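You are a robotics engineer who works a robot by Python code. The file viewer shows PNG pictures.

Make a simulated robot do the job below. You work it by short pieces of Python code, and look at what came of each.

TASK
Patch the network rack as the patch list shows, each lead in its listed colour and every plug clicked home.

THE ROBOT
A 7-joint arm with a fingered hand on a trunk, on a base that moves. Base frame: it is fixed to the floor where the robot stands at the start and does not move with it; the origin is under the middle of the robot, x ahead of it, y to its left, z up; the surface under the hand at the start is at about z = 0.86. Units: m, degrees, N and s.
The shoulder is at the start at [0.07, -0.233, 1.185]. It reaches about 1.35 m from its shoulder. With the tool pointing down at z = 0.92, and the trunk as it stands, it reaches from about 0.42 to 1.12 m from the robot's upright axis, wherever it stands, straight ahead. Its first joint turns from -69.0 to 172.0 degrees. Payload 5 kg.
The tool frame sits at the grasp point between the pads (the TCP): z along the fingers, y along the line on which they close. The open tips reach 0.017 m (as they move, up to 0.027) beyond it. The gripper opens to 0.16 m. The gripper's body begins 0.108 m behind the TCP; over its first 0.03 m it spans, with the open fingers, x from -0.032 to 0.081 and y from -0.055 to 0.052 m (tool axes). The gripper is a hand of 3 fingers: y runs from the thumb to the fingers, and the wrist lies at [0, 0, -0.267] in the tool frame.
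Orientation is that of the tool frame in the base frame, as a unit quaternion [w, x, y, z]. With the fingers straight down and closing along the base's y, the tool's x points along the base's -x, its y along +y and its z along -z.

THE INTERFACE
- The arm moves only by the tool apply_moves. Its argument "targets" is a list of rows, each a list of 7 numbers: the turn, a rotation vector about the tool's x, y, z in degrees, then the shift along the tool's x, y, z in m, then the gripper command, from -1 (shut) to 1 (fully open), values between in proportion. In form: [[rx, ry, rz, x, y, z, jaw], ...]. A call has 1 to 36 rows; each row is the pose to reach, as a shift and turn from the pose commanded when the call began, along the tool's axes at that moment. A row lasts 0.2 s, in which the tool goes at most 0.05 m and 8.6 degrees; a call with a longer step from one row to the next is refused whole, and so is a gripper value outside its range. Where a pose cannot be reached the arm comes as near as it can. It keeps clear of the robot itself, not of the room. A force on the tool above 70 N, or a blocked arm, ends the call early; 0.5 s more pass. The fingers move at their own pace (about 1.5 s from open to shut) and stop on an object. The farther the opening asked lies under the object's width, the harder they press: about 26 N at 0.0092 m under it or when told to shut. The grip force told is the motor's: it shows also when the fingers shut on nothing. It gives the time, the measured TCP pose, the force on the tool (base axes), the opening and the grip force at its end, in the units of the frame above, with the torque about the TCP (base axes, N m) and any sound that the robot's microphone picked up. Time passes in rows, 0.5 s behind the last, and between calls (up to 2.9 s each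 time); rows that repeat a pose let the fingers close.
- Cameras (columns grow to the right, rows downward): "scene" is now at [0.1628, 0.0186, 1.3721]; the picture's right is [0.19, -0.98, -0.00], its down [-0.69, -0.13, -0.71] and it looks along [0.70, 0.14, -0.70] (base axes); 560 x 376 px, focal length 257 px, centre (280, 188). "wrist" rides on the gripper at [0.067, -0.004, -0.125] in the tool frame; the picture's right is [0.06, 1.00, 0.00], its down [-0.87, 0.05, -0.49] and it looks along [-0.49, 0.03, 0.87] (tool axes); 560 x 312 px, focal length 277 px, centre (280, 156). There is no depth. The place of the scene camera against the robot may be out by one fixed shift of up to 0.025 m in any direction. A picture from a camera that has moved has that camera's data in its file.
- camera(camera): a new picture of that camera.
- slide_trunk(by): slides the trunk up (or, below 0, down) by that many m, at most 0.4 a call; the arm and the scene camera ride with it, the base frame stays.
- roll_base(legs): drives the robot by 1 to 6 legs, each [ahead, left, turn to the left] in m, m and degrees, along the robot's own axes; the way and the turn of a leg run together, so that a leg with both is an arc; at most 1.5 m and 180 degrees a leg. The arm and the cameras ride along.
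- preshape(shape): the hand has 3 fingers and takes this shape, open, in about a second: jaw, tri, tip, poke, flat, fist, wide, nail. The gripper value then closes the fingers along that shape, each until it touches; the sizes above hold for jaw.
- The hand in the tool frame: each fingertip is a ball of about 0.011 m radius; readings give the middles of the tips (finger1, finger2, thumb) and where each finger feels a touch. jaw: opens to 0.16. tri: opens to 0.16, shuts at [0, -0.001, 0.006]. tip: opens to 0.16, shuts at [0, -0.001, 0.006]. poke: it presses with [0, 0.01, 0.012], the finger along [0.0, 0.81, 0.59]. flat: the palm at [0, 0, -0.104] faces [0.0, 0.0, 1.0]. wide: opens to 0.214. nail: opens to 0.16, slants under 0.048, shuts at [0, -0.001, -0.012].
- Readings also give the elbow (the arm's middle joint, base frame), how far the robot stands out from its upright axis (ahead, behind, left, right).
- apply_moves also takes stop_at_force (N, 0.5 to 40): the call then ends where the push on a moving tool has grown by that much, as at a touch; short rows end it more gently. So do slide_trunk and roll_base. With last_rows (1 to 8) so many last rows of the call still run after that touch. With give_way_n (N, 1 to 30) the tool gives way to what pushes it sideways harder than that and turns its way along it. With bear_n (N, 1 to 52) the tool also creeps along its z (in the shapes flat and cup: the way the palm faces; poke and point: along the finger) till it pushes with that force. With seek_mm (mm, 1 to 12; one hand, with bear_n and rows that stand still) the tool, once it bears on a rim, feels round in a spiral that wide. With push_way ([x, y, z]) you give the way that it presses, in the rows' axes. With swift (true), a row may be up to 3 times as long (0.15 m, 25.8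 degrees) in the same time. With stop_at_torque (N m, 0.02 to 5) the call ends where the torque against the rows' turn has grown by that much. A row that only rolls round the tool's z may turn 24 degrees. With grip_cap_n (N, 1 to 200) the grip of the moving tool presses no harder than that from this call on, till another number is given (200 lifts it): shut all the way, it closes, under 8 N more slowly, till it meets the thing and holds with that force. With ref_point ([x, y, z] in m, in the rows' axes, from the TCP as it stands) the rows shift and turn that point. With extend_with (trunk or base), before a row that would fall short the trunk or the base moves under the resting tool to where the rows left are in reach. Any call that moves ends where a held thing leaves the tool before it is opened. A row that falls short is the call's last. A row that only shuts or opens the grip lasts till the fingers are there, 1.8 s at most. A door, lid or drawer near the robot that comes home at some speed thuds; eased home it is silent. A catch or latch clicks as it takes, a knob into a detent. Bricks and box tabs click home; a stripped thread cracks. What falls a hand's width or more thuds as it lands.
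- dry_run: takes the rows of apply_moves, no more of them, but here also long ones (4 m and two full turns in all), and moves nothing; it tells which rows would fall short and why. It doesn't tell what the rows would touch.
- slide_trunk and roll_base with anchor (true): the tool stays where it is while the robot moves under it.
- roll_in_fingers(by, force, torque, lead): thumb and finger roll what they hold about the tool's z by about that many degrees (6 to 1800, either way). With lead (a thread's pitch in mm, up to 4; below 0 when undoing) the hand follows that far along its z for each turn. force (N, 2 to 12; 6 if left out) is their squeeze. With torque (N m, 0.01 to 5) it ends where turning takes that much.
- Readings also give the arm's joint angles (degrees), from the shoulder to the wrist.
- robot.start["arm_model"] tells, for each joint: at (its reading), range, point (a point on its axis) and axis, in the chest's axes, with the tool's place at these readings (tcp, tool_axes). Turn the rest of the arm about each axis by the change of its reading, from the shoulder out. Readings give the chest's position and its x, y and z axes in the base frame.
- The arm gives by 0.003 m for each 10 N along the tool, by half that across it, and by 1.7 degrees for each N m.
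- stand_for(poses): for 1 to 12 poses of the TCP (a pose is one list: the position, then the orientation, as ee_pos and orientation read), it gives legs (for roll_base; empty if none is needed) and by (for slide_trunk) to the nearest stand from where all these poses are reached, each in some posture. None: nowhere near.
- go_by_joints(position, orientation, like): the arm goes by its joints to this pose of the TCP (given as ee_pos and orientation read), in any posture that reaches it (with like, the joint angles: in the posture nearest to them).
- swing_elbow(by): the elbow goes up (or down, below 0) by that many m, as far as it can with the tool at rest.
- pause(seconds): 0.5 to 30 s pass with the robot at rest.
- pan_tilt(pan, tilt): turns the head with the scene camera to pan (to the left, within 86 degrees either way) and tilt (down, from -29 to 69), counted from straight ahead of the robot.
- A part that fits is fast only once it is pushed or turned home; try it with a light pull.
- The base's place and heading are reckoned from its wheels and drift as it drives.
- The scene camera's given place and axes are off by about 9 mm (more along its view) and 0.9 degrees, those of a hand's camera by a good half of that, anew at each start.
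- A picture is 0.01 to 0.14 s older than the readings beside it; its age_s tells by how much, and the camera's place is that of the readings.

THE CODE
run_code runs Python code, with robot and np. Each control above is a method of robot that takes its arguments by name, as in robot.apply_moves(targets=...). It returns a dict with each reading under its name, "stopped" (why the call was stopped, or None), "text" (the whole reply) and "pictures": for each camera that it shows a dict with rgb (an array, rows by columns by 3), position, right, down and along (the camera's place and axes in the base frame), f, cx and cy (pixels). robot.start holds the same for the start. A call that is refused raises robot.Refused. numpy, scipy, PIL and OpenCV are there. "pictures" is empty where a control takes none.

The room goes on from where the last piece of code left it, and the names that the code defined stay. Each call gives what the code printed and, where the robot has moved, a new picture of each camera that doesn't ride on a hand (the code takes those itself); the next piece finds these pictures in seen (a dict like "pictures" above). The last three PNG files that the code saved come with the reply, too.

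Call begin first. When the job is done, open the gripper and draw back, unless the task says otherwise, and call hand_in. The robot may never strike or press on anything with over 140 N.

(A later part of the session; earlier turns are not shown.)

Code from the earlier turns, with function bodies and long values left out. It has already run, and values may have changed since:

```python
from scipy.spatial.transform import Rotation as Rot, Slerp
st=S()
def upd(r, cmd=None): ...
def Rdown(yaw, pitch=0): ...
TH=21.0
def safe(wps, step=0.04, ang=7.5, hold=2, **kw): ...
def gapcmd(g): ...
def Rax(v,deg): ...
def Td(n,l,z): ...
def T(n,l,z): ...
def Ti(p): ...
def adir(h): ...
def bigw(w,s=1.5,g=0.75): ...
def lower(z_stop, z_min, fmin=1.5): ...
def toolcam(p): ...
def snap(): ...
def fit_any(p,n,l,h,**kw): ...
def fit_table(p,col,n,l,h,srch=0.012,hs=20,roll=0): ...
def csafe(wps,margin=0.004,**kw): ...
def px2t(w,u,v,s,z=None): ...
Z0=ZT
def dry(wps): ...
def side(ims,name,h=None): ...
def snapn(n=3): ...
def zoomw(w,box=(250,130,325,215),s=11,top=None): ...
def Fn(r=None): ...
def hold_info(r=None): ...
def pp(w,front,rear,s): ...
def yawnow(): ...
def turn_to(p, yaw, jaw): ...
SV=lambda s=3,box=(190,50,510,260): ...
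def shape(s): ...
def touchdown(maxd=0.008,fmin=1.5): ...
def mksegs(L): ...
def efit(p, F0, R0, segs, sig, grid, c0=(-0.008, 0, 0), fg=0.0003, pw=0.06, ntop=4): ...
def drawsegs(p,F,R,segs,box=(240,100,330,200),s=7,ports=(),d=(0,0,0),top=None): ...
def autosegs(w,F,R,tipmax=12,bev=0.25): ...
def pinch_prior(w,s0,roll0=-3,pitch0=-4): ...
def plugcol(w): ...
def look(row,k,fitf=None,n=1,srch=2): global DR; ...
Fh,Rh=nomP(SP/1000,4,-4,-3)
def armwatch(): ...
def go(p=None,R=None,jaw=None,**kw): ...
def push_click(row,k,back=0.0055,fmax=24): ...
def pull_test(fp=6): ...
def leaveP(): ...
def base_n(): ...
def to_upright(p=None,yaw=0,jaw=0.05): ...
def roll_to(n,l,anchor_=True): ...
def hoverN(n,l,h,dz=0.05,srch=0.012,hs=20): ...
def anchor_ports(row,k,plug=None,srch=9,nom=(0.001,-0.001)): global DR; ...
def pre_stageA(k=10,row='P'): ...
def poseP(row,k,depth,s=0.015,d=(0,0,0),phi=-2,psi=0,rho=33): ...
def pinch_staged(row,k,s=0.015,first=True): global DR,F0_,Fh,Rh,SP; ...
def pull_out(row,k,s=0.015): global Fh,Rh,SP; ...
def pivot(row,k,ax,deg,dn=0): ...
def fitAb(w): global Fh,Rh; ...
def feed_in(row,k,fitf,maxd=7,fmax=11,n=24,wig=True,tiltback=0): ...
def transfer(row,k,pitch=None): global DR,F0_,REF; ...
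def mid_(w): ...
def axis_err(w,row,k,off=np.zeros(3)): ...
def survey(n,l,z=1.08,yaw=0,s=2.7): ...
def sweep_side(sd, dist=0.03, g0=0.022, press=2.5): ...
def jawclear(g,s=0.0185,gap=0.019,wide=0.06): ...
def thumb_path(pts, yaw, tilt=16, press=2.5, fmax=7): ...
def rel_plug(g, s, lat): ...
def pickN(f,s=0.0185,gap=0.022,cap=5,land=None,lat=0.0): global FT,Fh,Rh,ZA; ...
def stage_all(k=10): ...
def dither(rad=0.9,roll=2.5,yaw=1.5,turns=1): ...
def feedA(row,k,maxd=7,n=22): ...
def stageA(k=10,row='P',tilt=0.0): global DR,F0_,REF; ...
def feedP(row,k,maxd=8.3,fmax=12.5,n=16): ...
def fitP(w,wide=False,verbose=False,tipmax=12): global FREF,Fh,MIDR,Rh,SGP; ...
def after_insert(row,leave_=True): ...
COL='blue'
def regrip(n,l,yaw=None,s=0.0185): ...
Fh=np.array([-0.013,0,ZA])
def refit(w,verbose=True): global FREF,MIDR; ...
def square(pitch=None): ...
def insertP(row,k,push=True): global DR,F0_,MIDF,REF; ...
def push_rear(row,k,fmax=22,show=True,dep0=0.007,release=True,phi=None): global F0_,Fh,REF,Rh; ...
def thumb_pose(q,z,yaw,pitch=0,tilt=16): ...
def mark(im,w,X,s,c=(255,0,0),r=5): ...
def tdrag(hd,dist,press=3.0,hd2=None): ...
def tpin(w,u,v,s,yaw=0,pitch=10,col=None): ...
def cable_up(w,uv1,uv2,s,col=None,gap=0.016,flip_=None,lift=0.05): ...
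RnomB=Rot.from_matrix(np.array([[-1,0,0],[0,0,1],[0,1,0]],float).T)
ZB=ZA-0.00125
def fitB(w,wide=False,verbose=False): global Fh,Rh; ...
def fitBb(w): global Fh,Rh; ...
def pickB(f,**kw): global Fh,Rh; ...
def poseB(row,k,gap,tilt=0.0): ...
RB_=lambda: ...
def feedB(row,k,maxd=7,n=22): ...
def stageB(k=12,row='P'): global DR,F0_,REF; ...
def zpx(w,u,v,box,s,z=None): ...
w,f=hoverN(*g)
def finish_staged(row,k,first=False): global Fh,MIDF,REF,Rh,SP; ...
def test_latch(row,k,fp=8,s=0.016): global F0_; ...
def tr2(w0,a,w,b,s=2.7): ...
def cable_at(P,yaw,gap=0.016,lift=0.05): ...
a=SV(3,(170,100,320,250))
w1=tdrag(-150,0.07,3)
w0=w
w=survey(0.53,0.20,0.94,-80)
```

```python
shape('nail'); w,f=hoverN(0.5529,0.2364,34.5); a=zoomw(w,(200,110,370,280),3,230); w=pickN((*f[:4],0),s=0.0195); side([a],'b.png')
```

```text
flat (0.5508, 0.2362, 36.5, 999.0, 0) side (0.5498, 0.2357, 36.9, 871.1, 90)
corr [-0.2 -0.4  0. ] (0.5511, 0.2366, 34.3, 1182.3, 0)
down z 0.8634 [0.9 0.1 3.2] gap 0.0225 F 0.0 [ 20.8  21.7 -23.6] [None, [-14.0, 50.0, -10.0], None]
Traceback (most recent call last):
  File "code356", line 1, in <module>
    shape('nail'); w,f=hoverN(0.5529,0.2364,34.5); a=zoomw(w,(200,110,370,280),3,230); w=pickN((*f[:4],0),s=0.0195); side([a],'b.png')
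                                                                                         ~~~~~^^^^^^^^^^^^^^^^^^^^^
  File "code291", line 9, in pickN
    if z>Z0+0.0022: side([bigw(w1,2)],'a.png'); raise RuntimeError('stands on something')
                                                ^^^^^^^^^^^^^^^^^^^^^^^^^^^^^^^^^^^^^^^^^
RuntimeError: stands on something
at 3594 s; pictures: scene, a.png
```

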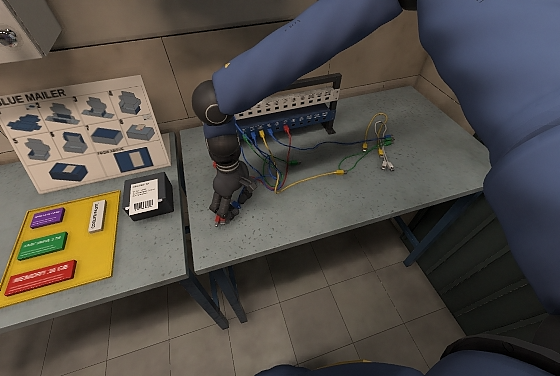

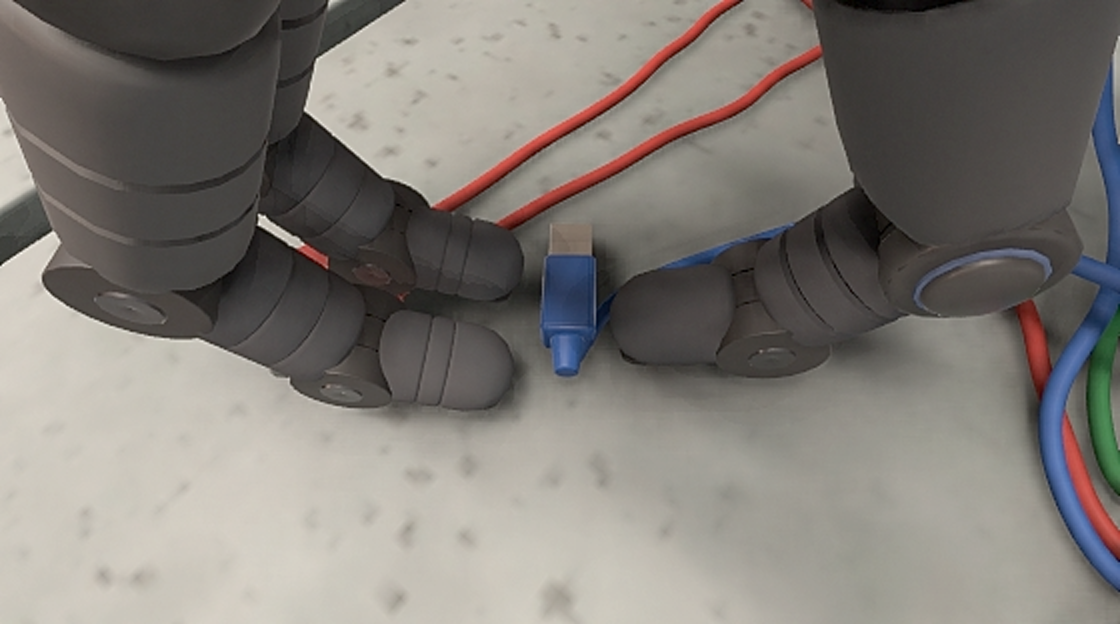

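```python
go(st.p+[0,0,0.004],hold=1); R=Rax(adir(34.3),7)*st.R; print(R.apply([0,1,0])); go(st.p+adir(124.3)*0.001,R,jaw=gapcmd(0.018),hold=3); touchdown(0.012,2.5); print(st.pm[2]); hold_info(); w1=snap()
r=upd(robot.apply_moves(targets=[[0,0,0,0,0,0,-1]]*8,grip_cap_n=5,bear_n=2.5)); st.jaw=-1; hold_info(); w2=snap(); go(st.p+[0,0,0.03],step=0.008,hold=3); hold_info(); w=snapn(2); side([zoomw(x,(200,95,370,235),3,230) for x in(w1,w2,w)],'a.png')
```

```text
[-0.8137  0.5683  0.1219]
0.8605
gap 0.0191 F 0.0 [ 20.   19.8 -20.7] [None, None, [-0.0, -22.0, -2.0]]
gap 0.0072 F 5.2 [ 10.7  16.7 -16.5] [[10.0, 4.0, -7.0], [-15.0, 7.0, -12.0], [-1.0, -11.0, -6.0]]
gap 0.0059 F 4.6 [ 10.7  14.8 -16. ] [[11.0, 3.0, -6.0], [-14.0, 6.0, -11.0], [-1.0, -7.0, -12.0]]
at 3604 s; pictures: scene, a.png
```

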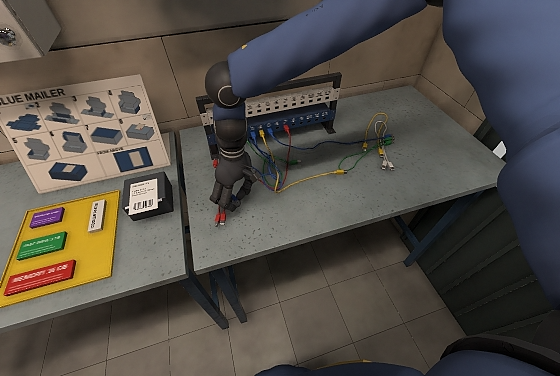

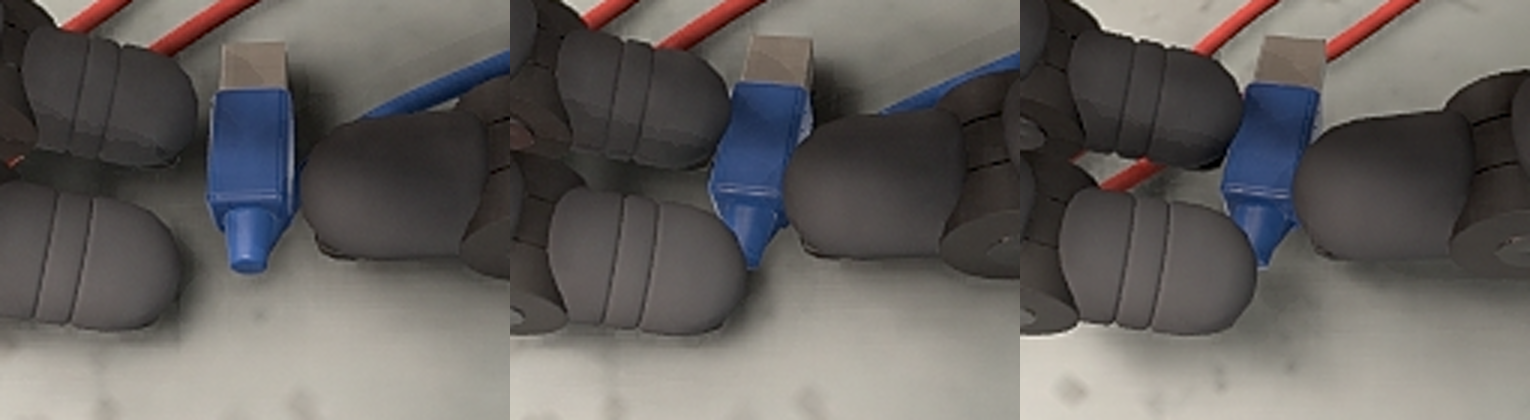

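```python
go(jaw=-1,hold=2,grip_cap_n=9); F0_=Fn(); ims=[]
for n_,l_,z_,y in((0.54,0.20,1.0,30),(0.52,0.15,1.13,0),(0.50,0.08,1.17,-60),(0.48,0.0,1.15,-120)):
    csafe([(T(n_,l_,z_),Rdown(TH+y),-1)],step=0.025,hold=2); print((Fn()-F0_).round(1),end=' '); ims.append(SV(2,(180,60,360,260)))
hold_info(); w=snapn(2); side(ims,'b.png'); side([bigw(w,2)],'a.png')
```

```text
[-0.1 -0.5  0.2] [-0.7 -0.9  0.3] [ 0.1  0.2 -0. ] Traceback (most recent call last):
  File "code358", line 3, in <module>
    csafe([(T(n_,l_,z_),Rdown(TH+y),-1)],step=0.025,hold=2); print((Fn()-F0_).round(1),end=' '); ims.append(SV(2,(180,60,360,260)))
    ~~~~~^^^^^^^^^^^^^^^^^^^^^^^^^^^^^^^^^^^^^^^^^^^^^^^^^^
  File "code62", line 42, in csafe
    return safe(wps,**kw)
  File "code11", line 15, in safe
    d=st.pm-st.p; upd(r); raise RuntimeError('fell short %s\n%s'%(d,r['text']))
                          ^^^^^^^^^^^^^^^^^^^^^^^^^^^^^^^^^^^^^^^^^^^^^^^^^^^^^
RuntimeError: fell short [-0.0022  0.0337  0.0088]
clock: 3613.5
ee_pos: [0.4142, 0.1632, 1.1588]
orientation: [0.0, 0.601, 0.799, -0.003]
force: [-0.5, -0.1, -0.6]
moment: [0.02, -0.01, 0.0]
finger_gap: 0.0054
gripper_force: 9.0
shape: nail
fingertips: [[0.015, 0.0107, -0.0119], [-0.015, 0.0148, -0.0125], [0.0005, -0.016, -0.0126]]
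touch: [[0.009, 0.004, -0.0054], [-0.0151, 0.0066, -0.0125], [-0.0022, -0.0055, -0.0104]]
joint angles: [120.7, 46.7, -107.5, 127.4, -82.1, 19.6, 172.9]
elbow: [0.3871, -0.258, 1.5627]
out of reach, approached as far as the arm can: row 5 (row 5: joint 5, 7 at its end (1 is at the shoulder); short by 0.004 m and 3.0 degrees)
joints allow a turn about the tool's z of: [0.0, -340.0]
trunk travel left (down, up): [-0.753, 0.187]
robot x, y, heading: [-0.2246, 0.1707, 20.0]
stands out: [0.68, 0.28, 0.28, 0.714]
chest position: [-0.2225, 0.1688, 1.3625]
chest axes: [[0.9383, 0.3458, -0.0039], [-0.3458, 0.9383, 0.0043], [0.0051, -0.0027, 1.0]]
head pan, tilt: [-18.1, 50.1]
stops so far: 3
at 3613 s; pictures: scene
```

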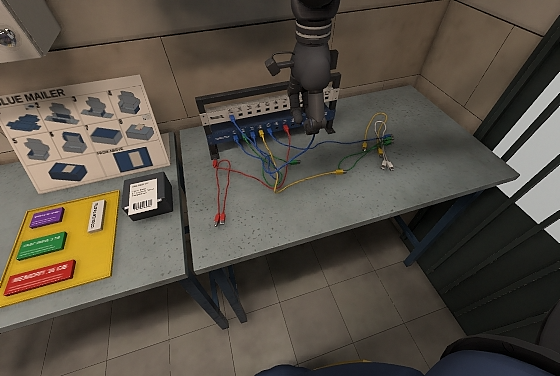

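```python
print(Ti(st.p),yawnow()); w=snapn(2); side(ims+[SV(2,(180,60,360,260))],'b.png'); side([bigw(w,2)],'a.png')
```

```text
[0.4899 0.0323 1.1588] -94.67063335864358
at 3613 s; pictures: b.png, a.png
```

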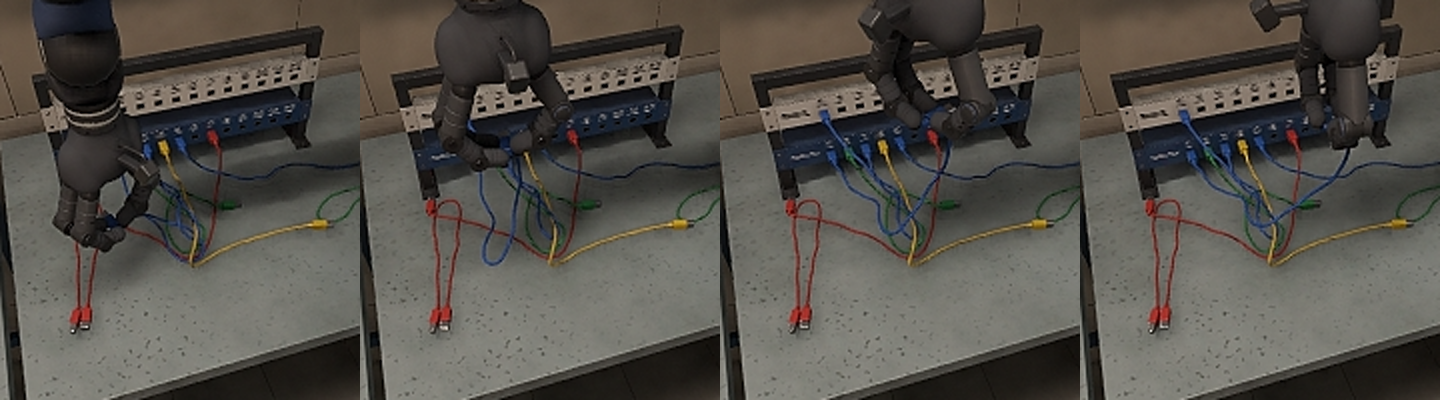

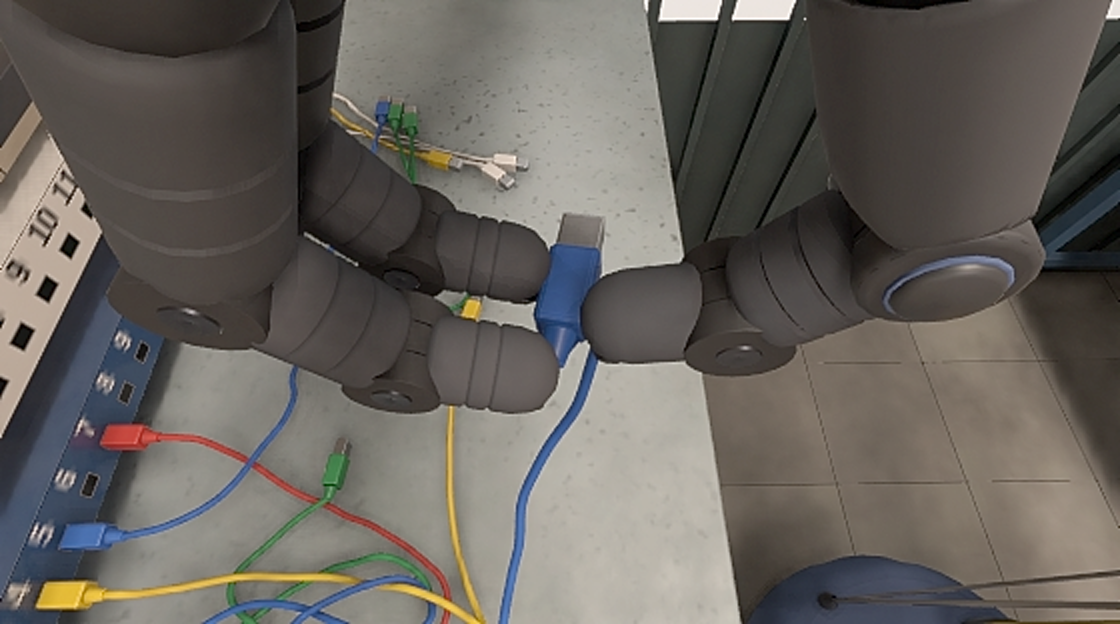

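```python
csafe([(T(0.50,-0.10,1.05),Rdown(TH-90),-1),(T(0.50,-0.16,1.0),Rdown(TH-100),-1)],step=0.025,hold=3); print((Fn()-F0_).round(1),st.r['joint angles']); F0_=Fn()
def taut(d,fmax=2.0,n=30,step=0.008):
    log=[]
    for i in range(n):
        go(st.p+d*step,hold=2); f=np.linalg.norm(Fn()-F0_); log.append(round(float(f),1))
        if f>fmax: break
        if f>0.9: step=0.003
    print(log,Ti(st.p))
taut(adir(-112)); w=snapn(2); hold_info(); side([bigw(w,1.6),SV(2.5)],'a.png')
```

```text
[-0.5 -0.3  0.1] [119.4, 62.8, -128.0, 121.9, -73.4, 4.7, 155.0]
[0.4, 0.3, 0.6, 0.4, 0.4, 0.4, 0.8, 1.2, 1.4, 1.4, 1.3, 1.4, 2.2] [ 0.4704 -0.2332  1.    ]
gap 0.0043 F 8.9 [  7.4  15.3 -15.5] [None, [-12.0, 7.0, -9.0], [-5.0, -6.0, -7.0]]
at 3628 s; pictures: scene, a.png
```

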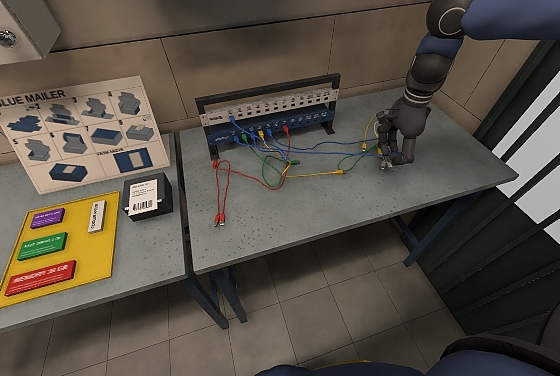

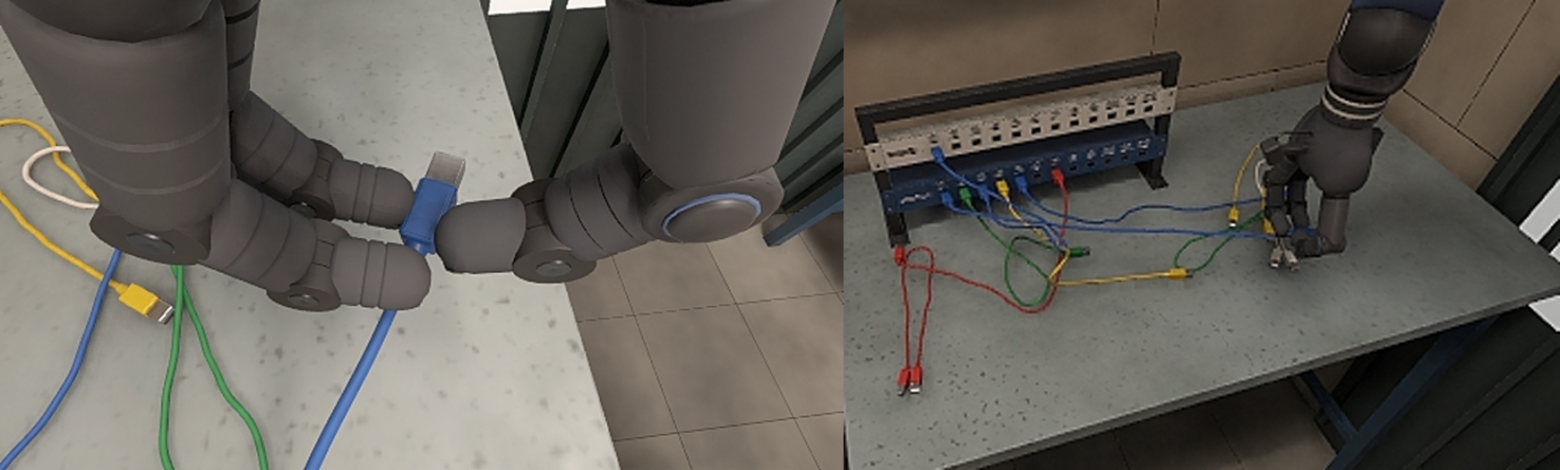

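```python
R=Rdown(TH-105); safe([(T(0.475,-0.19,0.97),R,-1),(T(0.47,-0.19,0.90),R,-1),(T(0.47,-0.195,0.875),R,-1)],step=0.02); w=snap(); st.p=st.p+[0,0,w['tcp'][2]-st.p[2]]; lower(Z0+0.008,Z0-0.005,2); w1=snap(); print(st.pm[2]); go(jaw=gapcmd(0.024),hold=5); w2=snap(); go(st.p+[0,0,0.04],jaw=gapcmd(0.034),hold=3); w=snap(); side([zoomw(x,(200,95,370,275),3,230) for x in(w1,w2,w)],'a.png')
```

```text
0.8609
at 3642 s; pictures: scene, a.png
```

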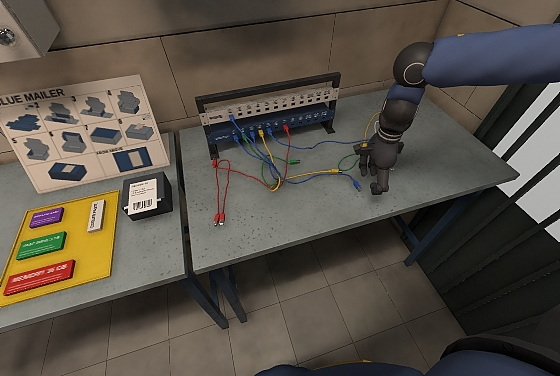

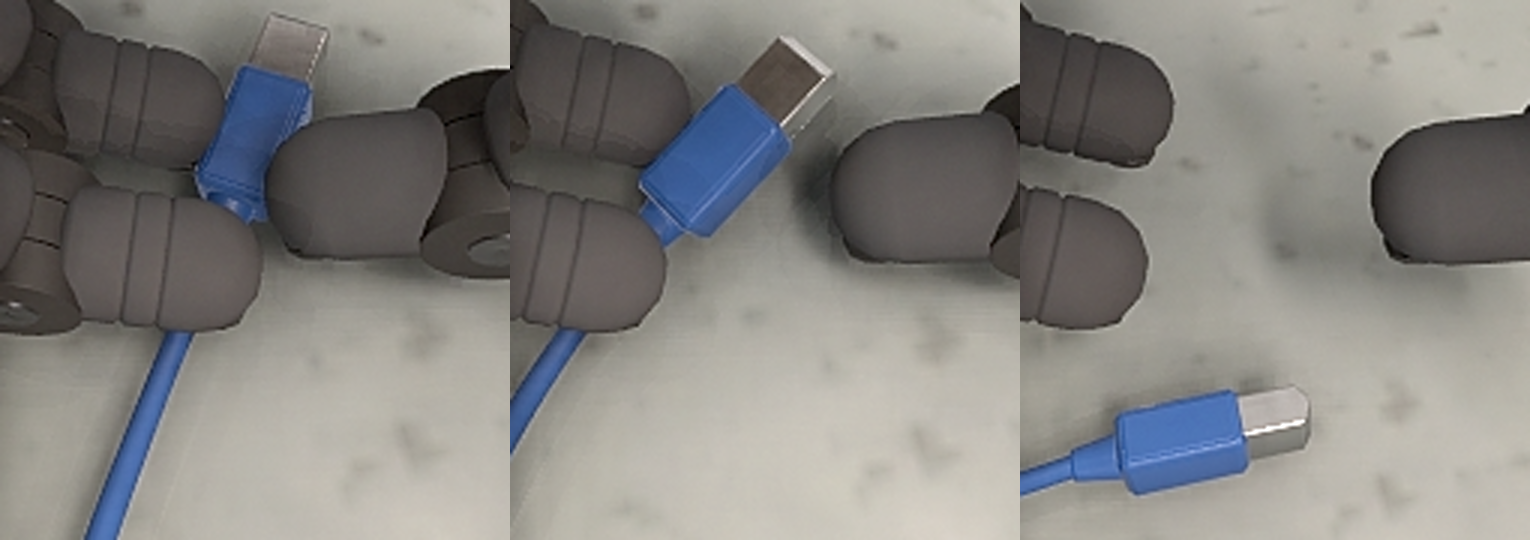

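```python
a=zpx(w,1240-1020,425,(200,95),3); b=zpx(w,1125-1020,445,(200,95),3); g=(a[0],a[1],np.degrees(np.arctan2(*(a-b)[[1,0]]))); print(g); f=fit_any(w,*g,srch=0.006)
w=survey(0.44,-0.14,0.95,0); f=fit_any(w,*f[:3],srch=0.006)
```

```text
(np.float64(0.48078107999725717), np.float64(-0.16784707793651105), np.float64(177.77683192695295))
flat (0.4804, -0.1669, 180.3, 1349.3, 0) side (0.4805, -0.1669, 180.7, 1268.1, 90)
elbow [ 0.2  -0.47  1.43]
flat (0.4795, -0.1675, 181.5, 430.8, 0) side (0.4782, -0.1676, 182.2, 397.0, 90)
at 3647 s; pictures: scene, a.png
```

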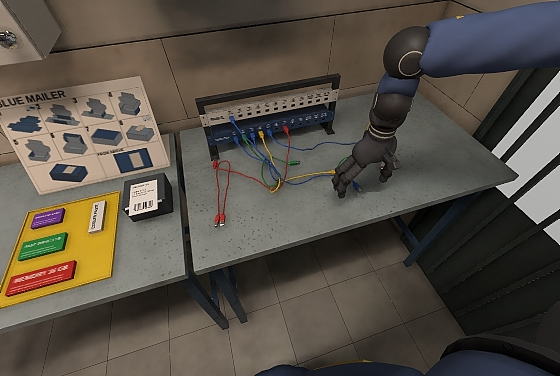

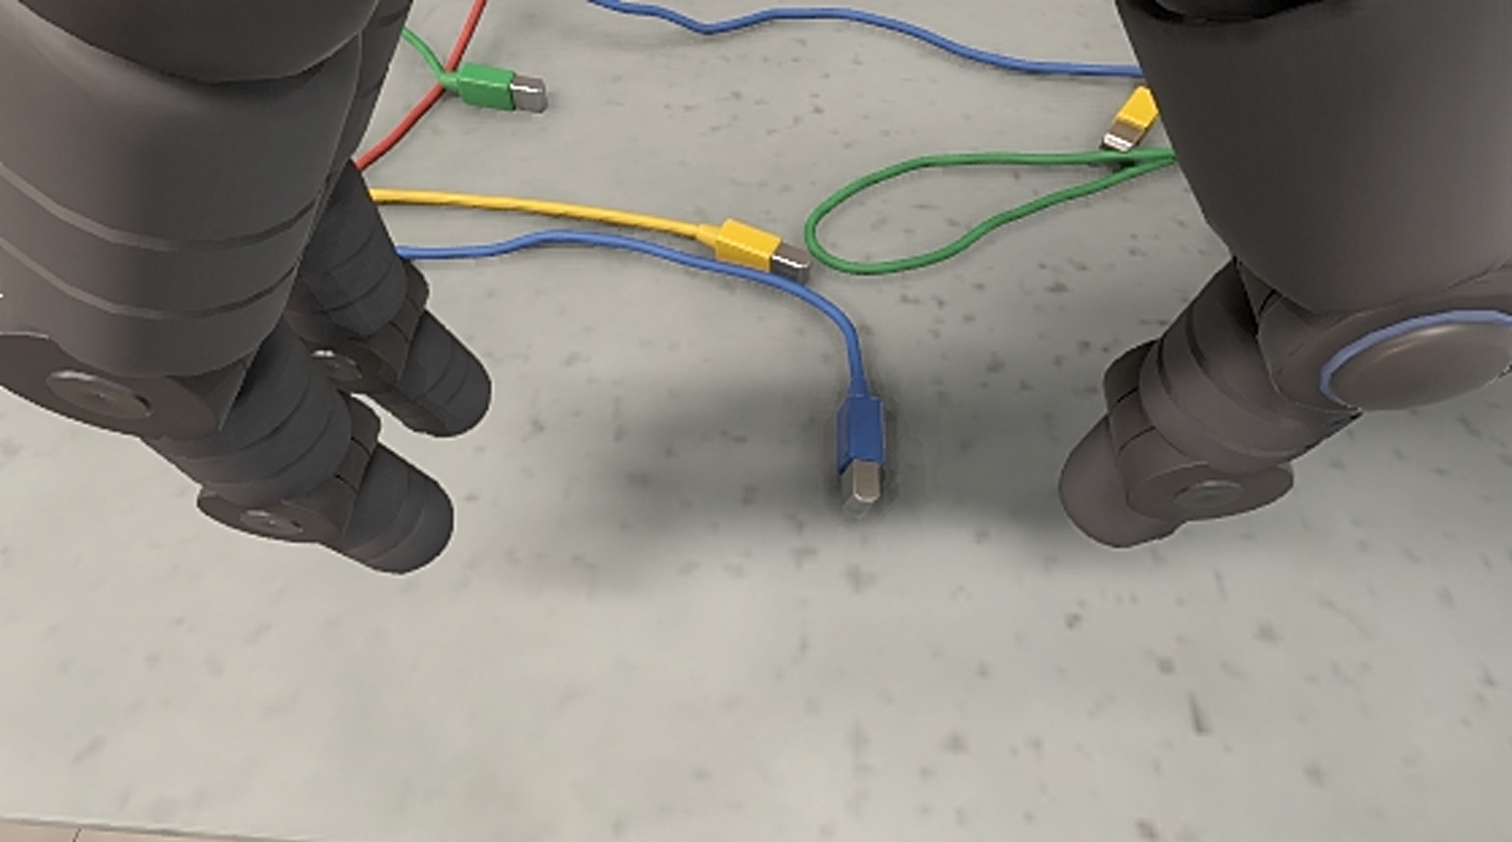

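```python
def tip_flat(f,side_=1,yaw=None,dist=0.022):
    # roll an on-side plug toward its left (side_=1) or right (-1) with the thumb
    h=f[2]; yaw=h if yaw is None else yaw; shape('jaw'); j=gapcmd(0.07); D=adir(h+90*side_)
    tg=lambda g: T(g[0],g[1],0)-adir(g[2])*0.010+D*0.0015
    p,R=thumb_pose(Ti(tg(f)),Z0+0.05,yaw,0); wp=turn_to(p+[0,0,0.03],yaw,j); R=Rax(adir(yaw),16)*wp[-1][1]; csafe(wp[:-1]+[(p+[0,0,0.02],R,j),(p,R,j)],step=0.025,hold=3)
    w=snapn(2); ims=[w]; thw=w['tcp']+w['R'].apply(w['tips'][2]); d=tg(f)-thw; d[2]=0; go(st.p+d,hold=1)
    zt=st.p[2]-(thw[2]-(Z0+0.0137+0.0125)); lower(zt+0.004,zt-0.004,1.2); w=snap(); ims.append(w); thw=w['tcp']+w['R'].apply(w['tips'][2]); print('thumb %.1f mm'%((thw[2]-Z0)*1000),Fn().round(1))
    p0=st.p.copy(); log=[]
    for x,z in((4,0.5),(8,1),(12,1),(16,0.5),(19,-0.7),(22,-2)):
        go(p0+D*x/1000*dist/0.022+[0,0,z/1000],hold=1); log.append(np.round(Fn(),1).tolist())
        if x in(12,22): ims.append(snap())
    print(log); go(st.p+[0,0,0.03],step=0.01,hold=2); ims.append(snap()); side([zoomw(x,(300,130,440,270),3,230) for x in ims],'a.png'); return ims[-1]
w=tip_flat((0.4785,-0.1675,182),side_=-1,yaw=0)
```

```text
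thumb 28.7 mm [0.4 0.  4. ]
[[-0.1, -0.9, 4.6], [-0.2, 0.1, -0.9], [-0.0, -0.1, 0.7], [0.4, -0.3, -0.4], [0.0, 0.9, -0.1], [0.3, -0.1, 0.5]]
at 3660 s; pictures: scene, a.png
```

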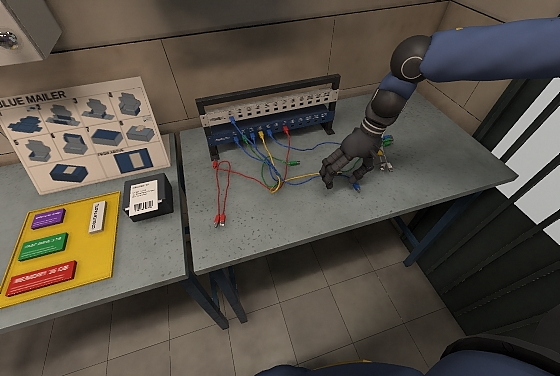

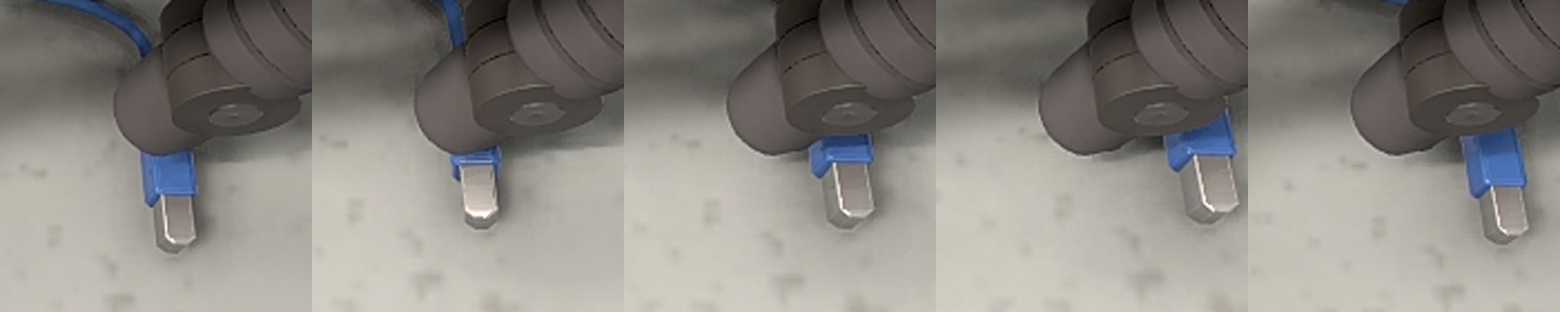

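```python
def tip_flat(f,side_=1,yaw=None,dist=0.024,off=-0.002):
    h=f[2]; yaw=h if yaw is None else yaw; shape('jaw'); j=gapcmd(0.07); D=adir(h+90*side_)
    tg=lambda g: T(g[0],g[1],0)-adir(g[2])*0.010+D*off
    p,R=thumb_pose(Ti(tg(f)),Z0+0.045,yaw,0); wp=turn_to(p+[0,0,0.03],yaw,j); R=Rax(adir(yaw),16)*wp[-1][1]; p1=p-adir(yaw+90)*0.035
    csafe(wp[:-1]+[(p1+[0,0,0.02],R,j),(p1,R,j)],step=0.025,hold=3); w=snapn(2); f=fit_table(w,COL,*f[:3],srch=0.009,hs=10,roll=90); print(f); D=adir(f[2]+90*side_); ims=[zoomw(w,(230,130,370,270),3,230)]
    thw=w['tcp']+w['R'].apply(w['tips'][2]); d=tg(f)-thw; d[2]=0; go(st.p+d,hold=3); w=snap(); thw=w['tcp']+w['R'].apply(w['tips'][2]); d=tg(f)-thw; d[2]=0; go(st.p+d)
    zt=st.p[2]-(thw[2]-(Z0+0.0137+0.015)); lower(zt+0.004,zt-0.004,1.5); w=snap(); Z=lambda x:zoomw(x,(300,130,440,270),3,230); ims.append(Z(w)); thw=w['tcp']+w['R'].apply(w['tips'][2]); print('thumb %.1f mm'%((thw[2]-Z0)*1000),Fn().round(1))
    z0=st.p[2]; log=[]; n=int(dist/0.002)
    for i in range(n):
        dz=np.clip((Fn()[2]-3)*0.0003,-0.001,0.001); q=st.p+D*0.002+[0,0,dz]; q[2]=max(q[2],z0-0.004); go(q,hold=2); log.append('%.1f:%s'%((st.p[2]-z0)*1000,np.round(Fn(),1).tolist()))
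        if i in(n//2,n-1): ims.append(Z(snap()))
    print(*log); go(st.p+[0,0,0.025],step=0.01,hold=2); w=snap(); ims.append(Z(w)); side(ims,'a.png'); return w
w=tip_flat((0.4785,-0.1675,184),side_=-1,yaw=0)
```

```text
(0.4785, -0.1662, 180.4, 702.1, 90)
thumb 28.7 mm [-0.3  0.2  2.6]
-0.1:[0.2, 0.4, 4.1] 0.2:[0.1, -1.0, 4.9] 0.8:[0.0, -0.8, 4.4] 1.2:[0.2, 0.0, 0.8] 0.5:[-0.1, -0.1, 1.9] 0.2:[0.5, 0.0, 2.8] 0.1:[0.5, 0.2, 3.5] 0.3:[0.7, 0.6, 2.2] 0.1:[-0.0, -0.0, 0.0] -0.8:[0.1, -0.2, -0.1] -1.8:[-0.0, 0.1, 0.0] -2.6:[-0.1, 0.3, 0.0]
at 3680 s; pictures: scene, a.png
```

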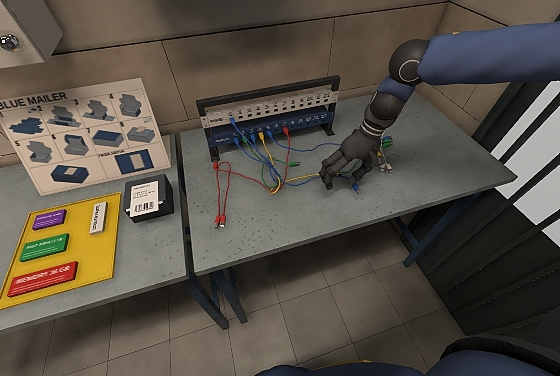

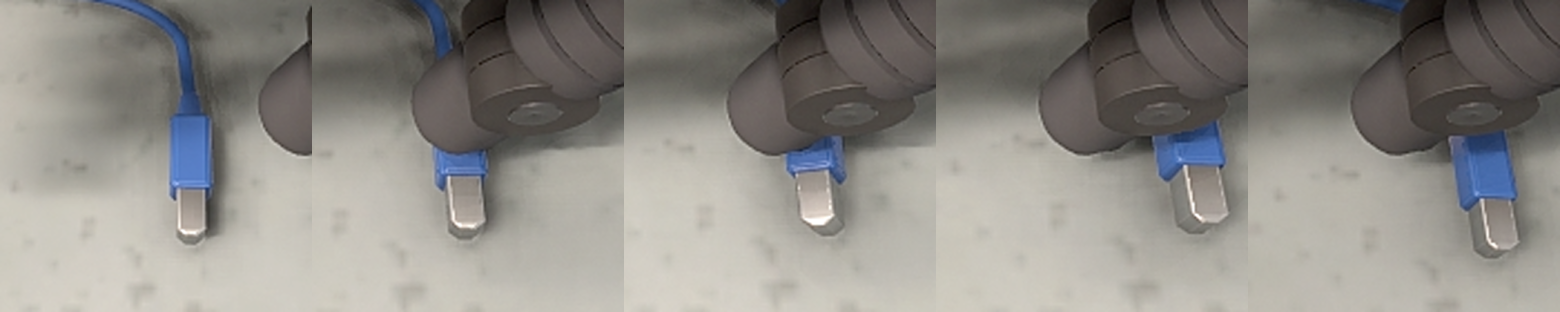

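```python
SEG_B=mksegs([((1.5,-5.75,4.1),(9.5,-5.75,4.1),8,1),((1.5,-5.75,-4.1),(9.5,-5.75,-4.1),8,1),((13.3,-5.6,-1.3),(13.3,-5.6,1.3),6,0.8),((-0.3,-6.55,-3.6),(-0.3,-6.55,3.6),9,1),((-22.7,-6.55,-4),(-22.7,-6.55,4),9,1),((-21,-6.15,5.45),(-1.5,-6.15,5.45),14,1),((-21,-6.15,-5.45),(-1.5,-6.15,-5.45),14,1),((11.4,-5.6,3.7),(12.8,-5.6,2.0),6,0.5),((11.4,-5.6,-3.7),(12.8,-5.6,-2.0),6,0.5)])
def fitB(w,wide=False,verbose=False):
    global Fh,Rh
    e=(RnomB.inv()*Rh).as_euler('ZYX',degrees=True); F0=np.array([Fh[0],Fh[1],ZB]); R0=RnomB*Rot.from_euler('y',e[1],degrees=True); y0=e[0]
    ar=np.arange; g=[ar(-2,2.1,1),[0],ar(-2,2.1,0.66),ar(-12,6.1,3),ar(-6,6.1,3),[0]] if wide else [[-0.8,0,0.8],[0],[-0.6,0,0.6],[y0-2,y0,y0+2],[-2,0,2],[0]]
    Fh,Rh,sc,v=efit(w,F0,R0,SEG_B,(2,0.7,2,8,5,2.5),g,ntop=4 if wide else 2,c0=(-0.011,0,0))
    if verbose: print('side fit %.2f'%sc,(Fh*1000).round(1),(RnomB.inv()*Rh).as_euler('ZYX',degrees=True).round(1)*[1,-1,1])
    return sc
go(st.p+[0,0,0.03],hold=0); shape('nail'); w,f=hoverN(0.4785,-0.1662,180.4); f=(*f[:4],90); w=pickB(f,s=0.018)
```

```text
flat (0.4782, -0.1649, 180.5, 970.3, 0) side (0.4792, -0.1655, 182.0, 876.8, 90)
corr [ 2.3 -3.7  0. ] (0.4794, -0.1654, 179.8, 1063.6, 90)
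down z 0.8591 [-0.6 -0.2  4. ] gap 0.0222 F 0.0 [ 22.4  20.9 -22.9] [[15.0, 20.0, -2.0], [-16.0, 18.0, -2.0], [-0.0, -23.0, -2.0]]
gap 0.0073 F 4.5 [ 10.6  13.6 -16.4] [[13.0, 7.0, -7.0], [-14.0, 10.0, -8.0], [-2.0, -10.0, -8.0]]
gap 0.0069 F 4.6 [ 10.6  13.6 -16.7] [[11.0, 3.0, -10.0], [-14.0, 4.0, -13.0], [-1.0, -7.0, -12.0]]
side fit 10.65 [-19.9  -1.3  -8.7] [-3.9 -6.3 -1.2]
at 3707 s; pictures: scene, a.png
```

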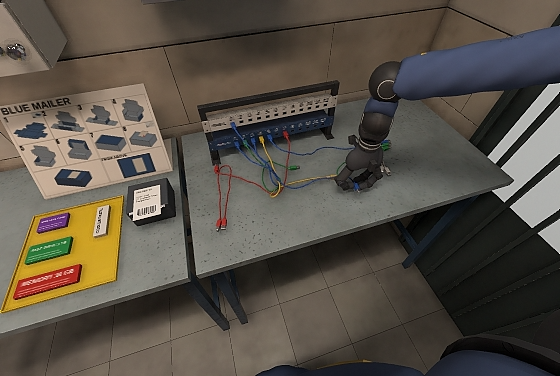

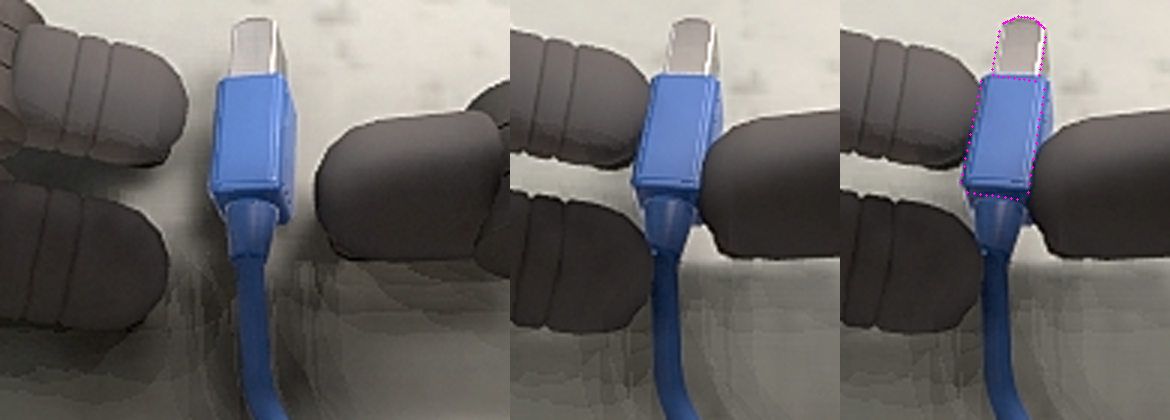

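```python
side([zoomw(w,(255,90,325,200),8,230)],'a.png')
```

```text
at 3707 s; pictures: a.png
```

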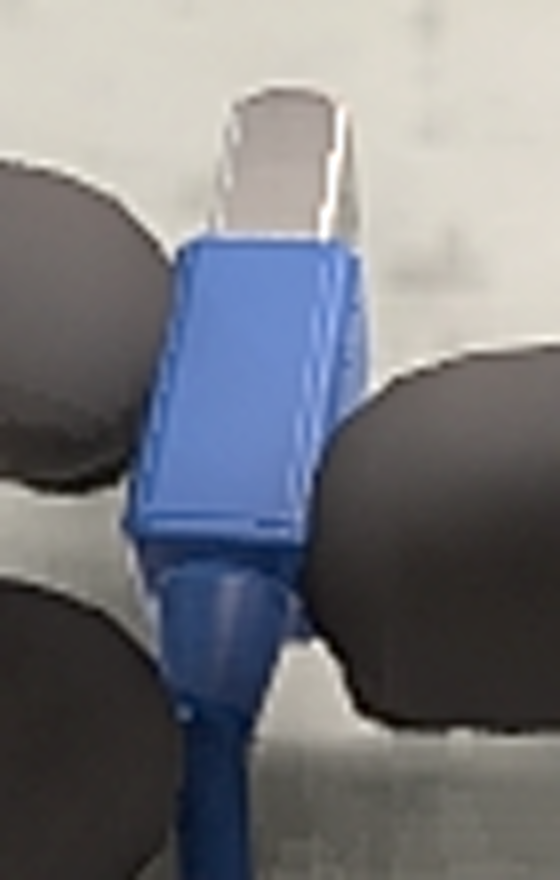

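```python
def tilt_release(deg=30,over=50):
    # deg>0: the top leans toward the fingers' side
    y=yawnow(); R0=Rdown(TH+y); p=st.p.copy(); s=np.sign(deg)
    safe([(np.r_[p[:2],Z0+0.05],Rax(adir(y),-s*over)*R0,-1),(np.r_[p[:2],Z0+0.032],Rax(adir(y),-deg)*R0,-1)],step=0.02); w=snap(); st.p=st.p+[0,0,w['tcp'][2]-st.p[2]]; lower(Z0+0.02,Z0+0.004,1.5); w0=snap()
    L=adir(y+90)*s; go(st.p+[0,0,0.003],hold=1); go(st.p+L*0.002+[0,0,0.003],jaw=gapcmd(0.014),hold=4); go(st.p+L*0.004+[0,0,0.004],jaw=gapcmd(0.024),hold=3); w1=snap(); go(st.p+L*0.008+[0,0,0.03],step=0.008,hold=1)
    go(np.r_[p[:2],Z0+0.085]+adir(y)*0.0,R0,jaw=gapcmd(0.10),hold=3); w=snapn(2); side([zoomw(w0,(200,95,370,275),3,230),zoomw(w1,(200,95,370,275),3,230)],'b.png'); side([bigw(w,2.7)],'a.png'); return w
y=yawnow(); print(y, dry([(st.p+[0,0,0.03],Rax(adir(y),-50)*Rdown(TH+y),-1)])[:200]); w=tilt_release(32,45)
```

```text
179.73659740422923 every row is in reach
fingertips at the last pose, as now bent (base frame): [[0.513, -0.03, 0.91], [0.485, -0.041, 0.909], [0.493, -0.019, 0.932]]
at 3722 s; pictures: scene, b.png, a.png
```

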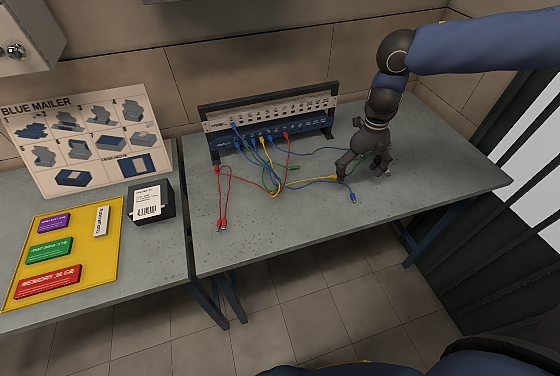

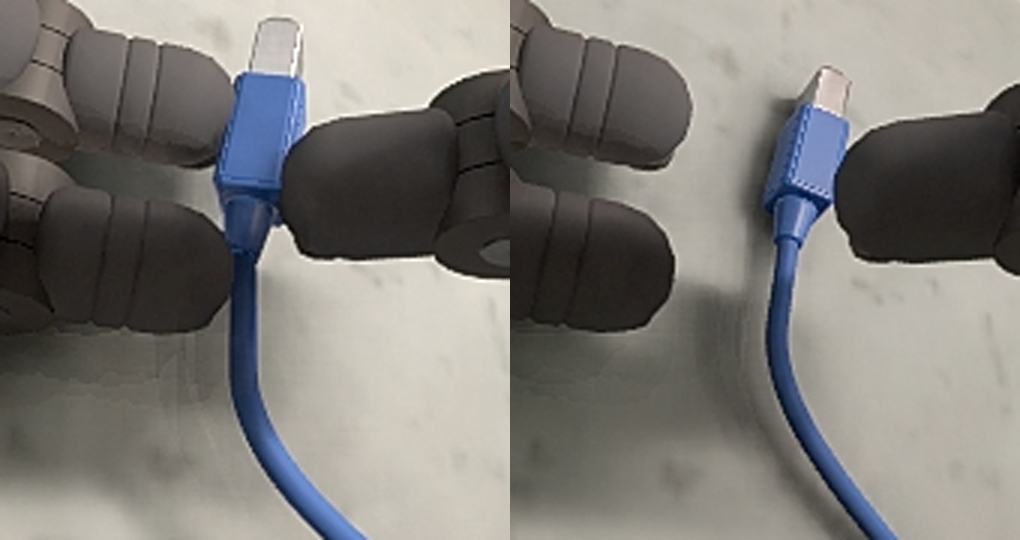

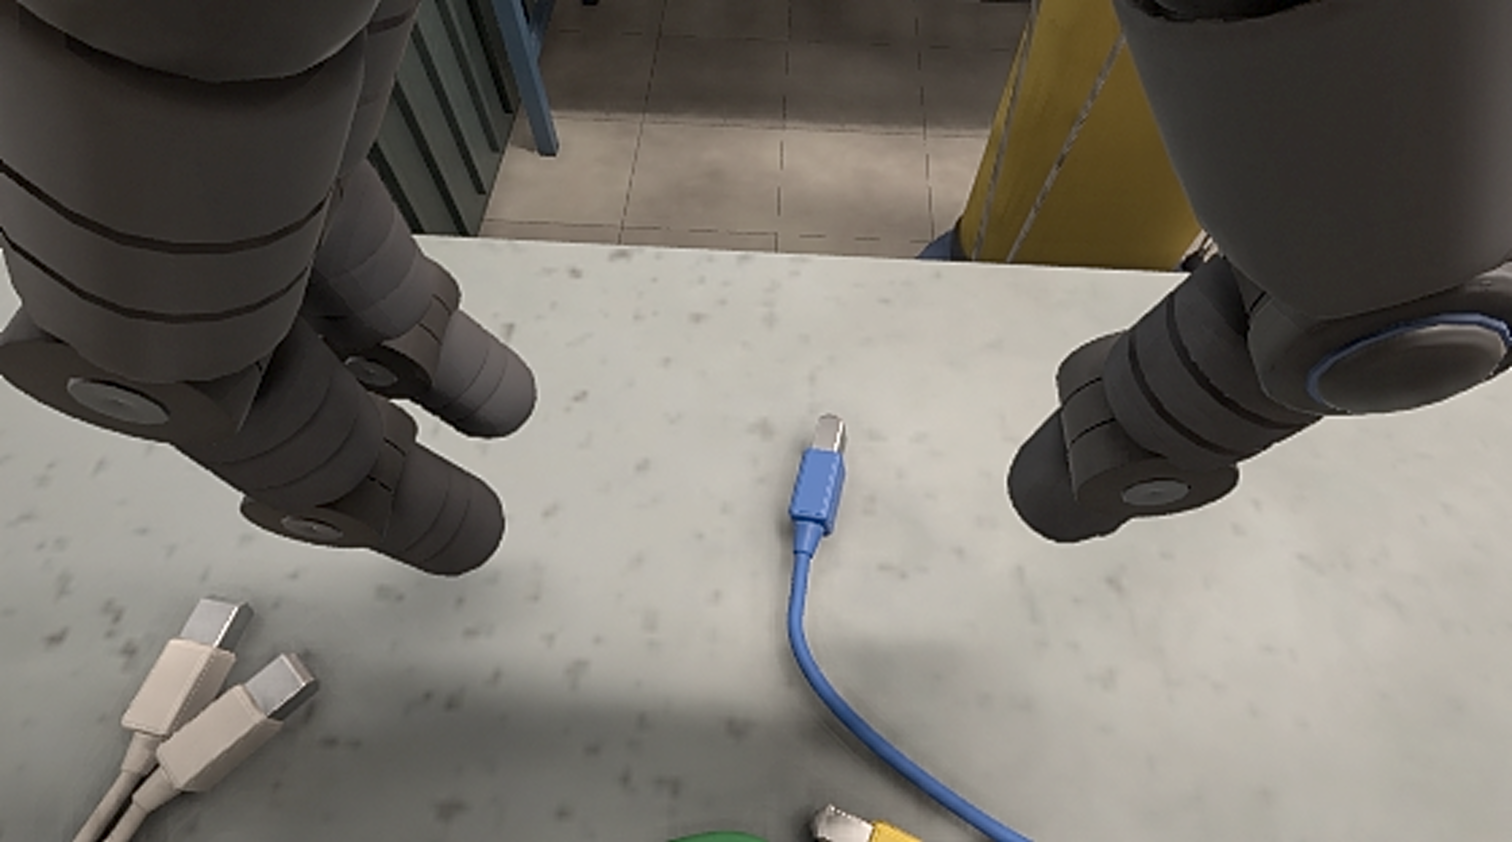

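```python
def segB(w,F,R):
    c=R.inv().apply(toolcam(w)['position']-F)*1000; ex=[]
    for s in(1,-1):
        if s*c[2]>5.5+4: ex+=[((-21,6.3,s*5.3),(-1.5,6.3,s*5.3),14,0.6),((4,5.6,s*4.1),(10,5.6,s*4.1),7,0.4)]
    return SEG_B+mksegs(ex)
def fitB(w,wide=False,verbose=False):
    global Fh,Rh,SGB
    e=(RnomB.inv()*Rh).as_euler('ZYX',degrees=True); ar=np.arange; c0=np.array([-0.011,-0.006,0])
    if wide:
        F0=np.array([Fh[0],Fh[1],ZB]); R0=RnomB*Rot.from_euler('y',e[1],degrees=True)
        Fh,Rh,sc,v=efit(w,F0,R0,SEG_B,(2,0.7,2,8,5,12),[ar(-2,2.1,1),[0],ar(-2,2.1,0.8),ar(-9,3.1,4),ar(-6,6.1,4),[-14,-7,0,7,14]],ntop=5,c0=c0)
    SGB=segB(w,Fh,Rh); Fh,Rh,sc,v=efit(w,Fh,Rh,SGB,(1,0.3,1,2.5,2.5,4),[[-0.8,0,0.8],[0],[-0.6,0,0.6],[-2,0,2],[-2,0,2],[0]],ntop=2,c0=c0)
    if verbose: print('side fit %.2f'%sc,(Fh*1000).round(1),(RnomB.inv()*Rh).as_euler('ZYX',degrees=True).round(1)*[1,-1,1])
    return sc
g=pp(w,(823,450),(811,517),2.7); w,f=hoverN(*g); w=pickB((*f[:4],90),s=0.018); go(jaw=-1,hold=3,grip_cap_n=8); w=snapn(2); fitB(w,True,True); side([drawsegs(w,Fh,Rh,SGB,box=(255,90,325,200),s=7,top=230)],'b.png')
```

```text
flat (0.4593, -0.148, 168.8, 948.3, 0) side (0.4602, -0.1486, 170.1, 859.8, 90)
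corr [1.6 1.7 0. ] (0.4613, -0.1474, 170.3, 1030.8, 90)
down z 0.8589 [-0.2 -0.3  3.1] gap 0.0223 F 0.0 [ 21.1  21.6 -22.7] [[16.0, 20.0, -1.0], [-14.0, 19.0, -1.0], None]
gap 0.0062 F 5.4 [ 12.2  13.  -16.2] [[14.0, 5.0, -7.0], [-15.0, 7.0, -9.0], [-1.0, -8.0, -11.0]]
gap 0.0056 F 4.7 [ 12.2  13.1 -16.2] [[14.0, 3.0, -10.0], [-15.0, 4.0, -12.0], [-1.0, -6.0, -12.0]]
side fit 13.09 [-17.2  -1.6  -7.6] [ 0.7 -4.9 -4. ]
side fit 13.46 [-17.2  -2.1  -8.1] [-0.2 -6.9 -8.4]
at 3742 s; pictures: scene, a.png, b.png
```

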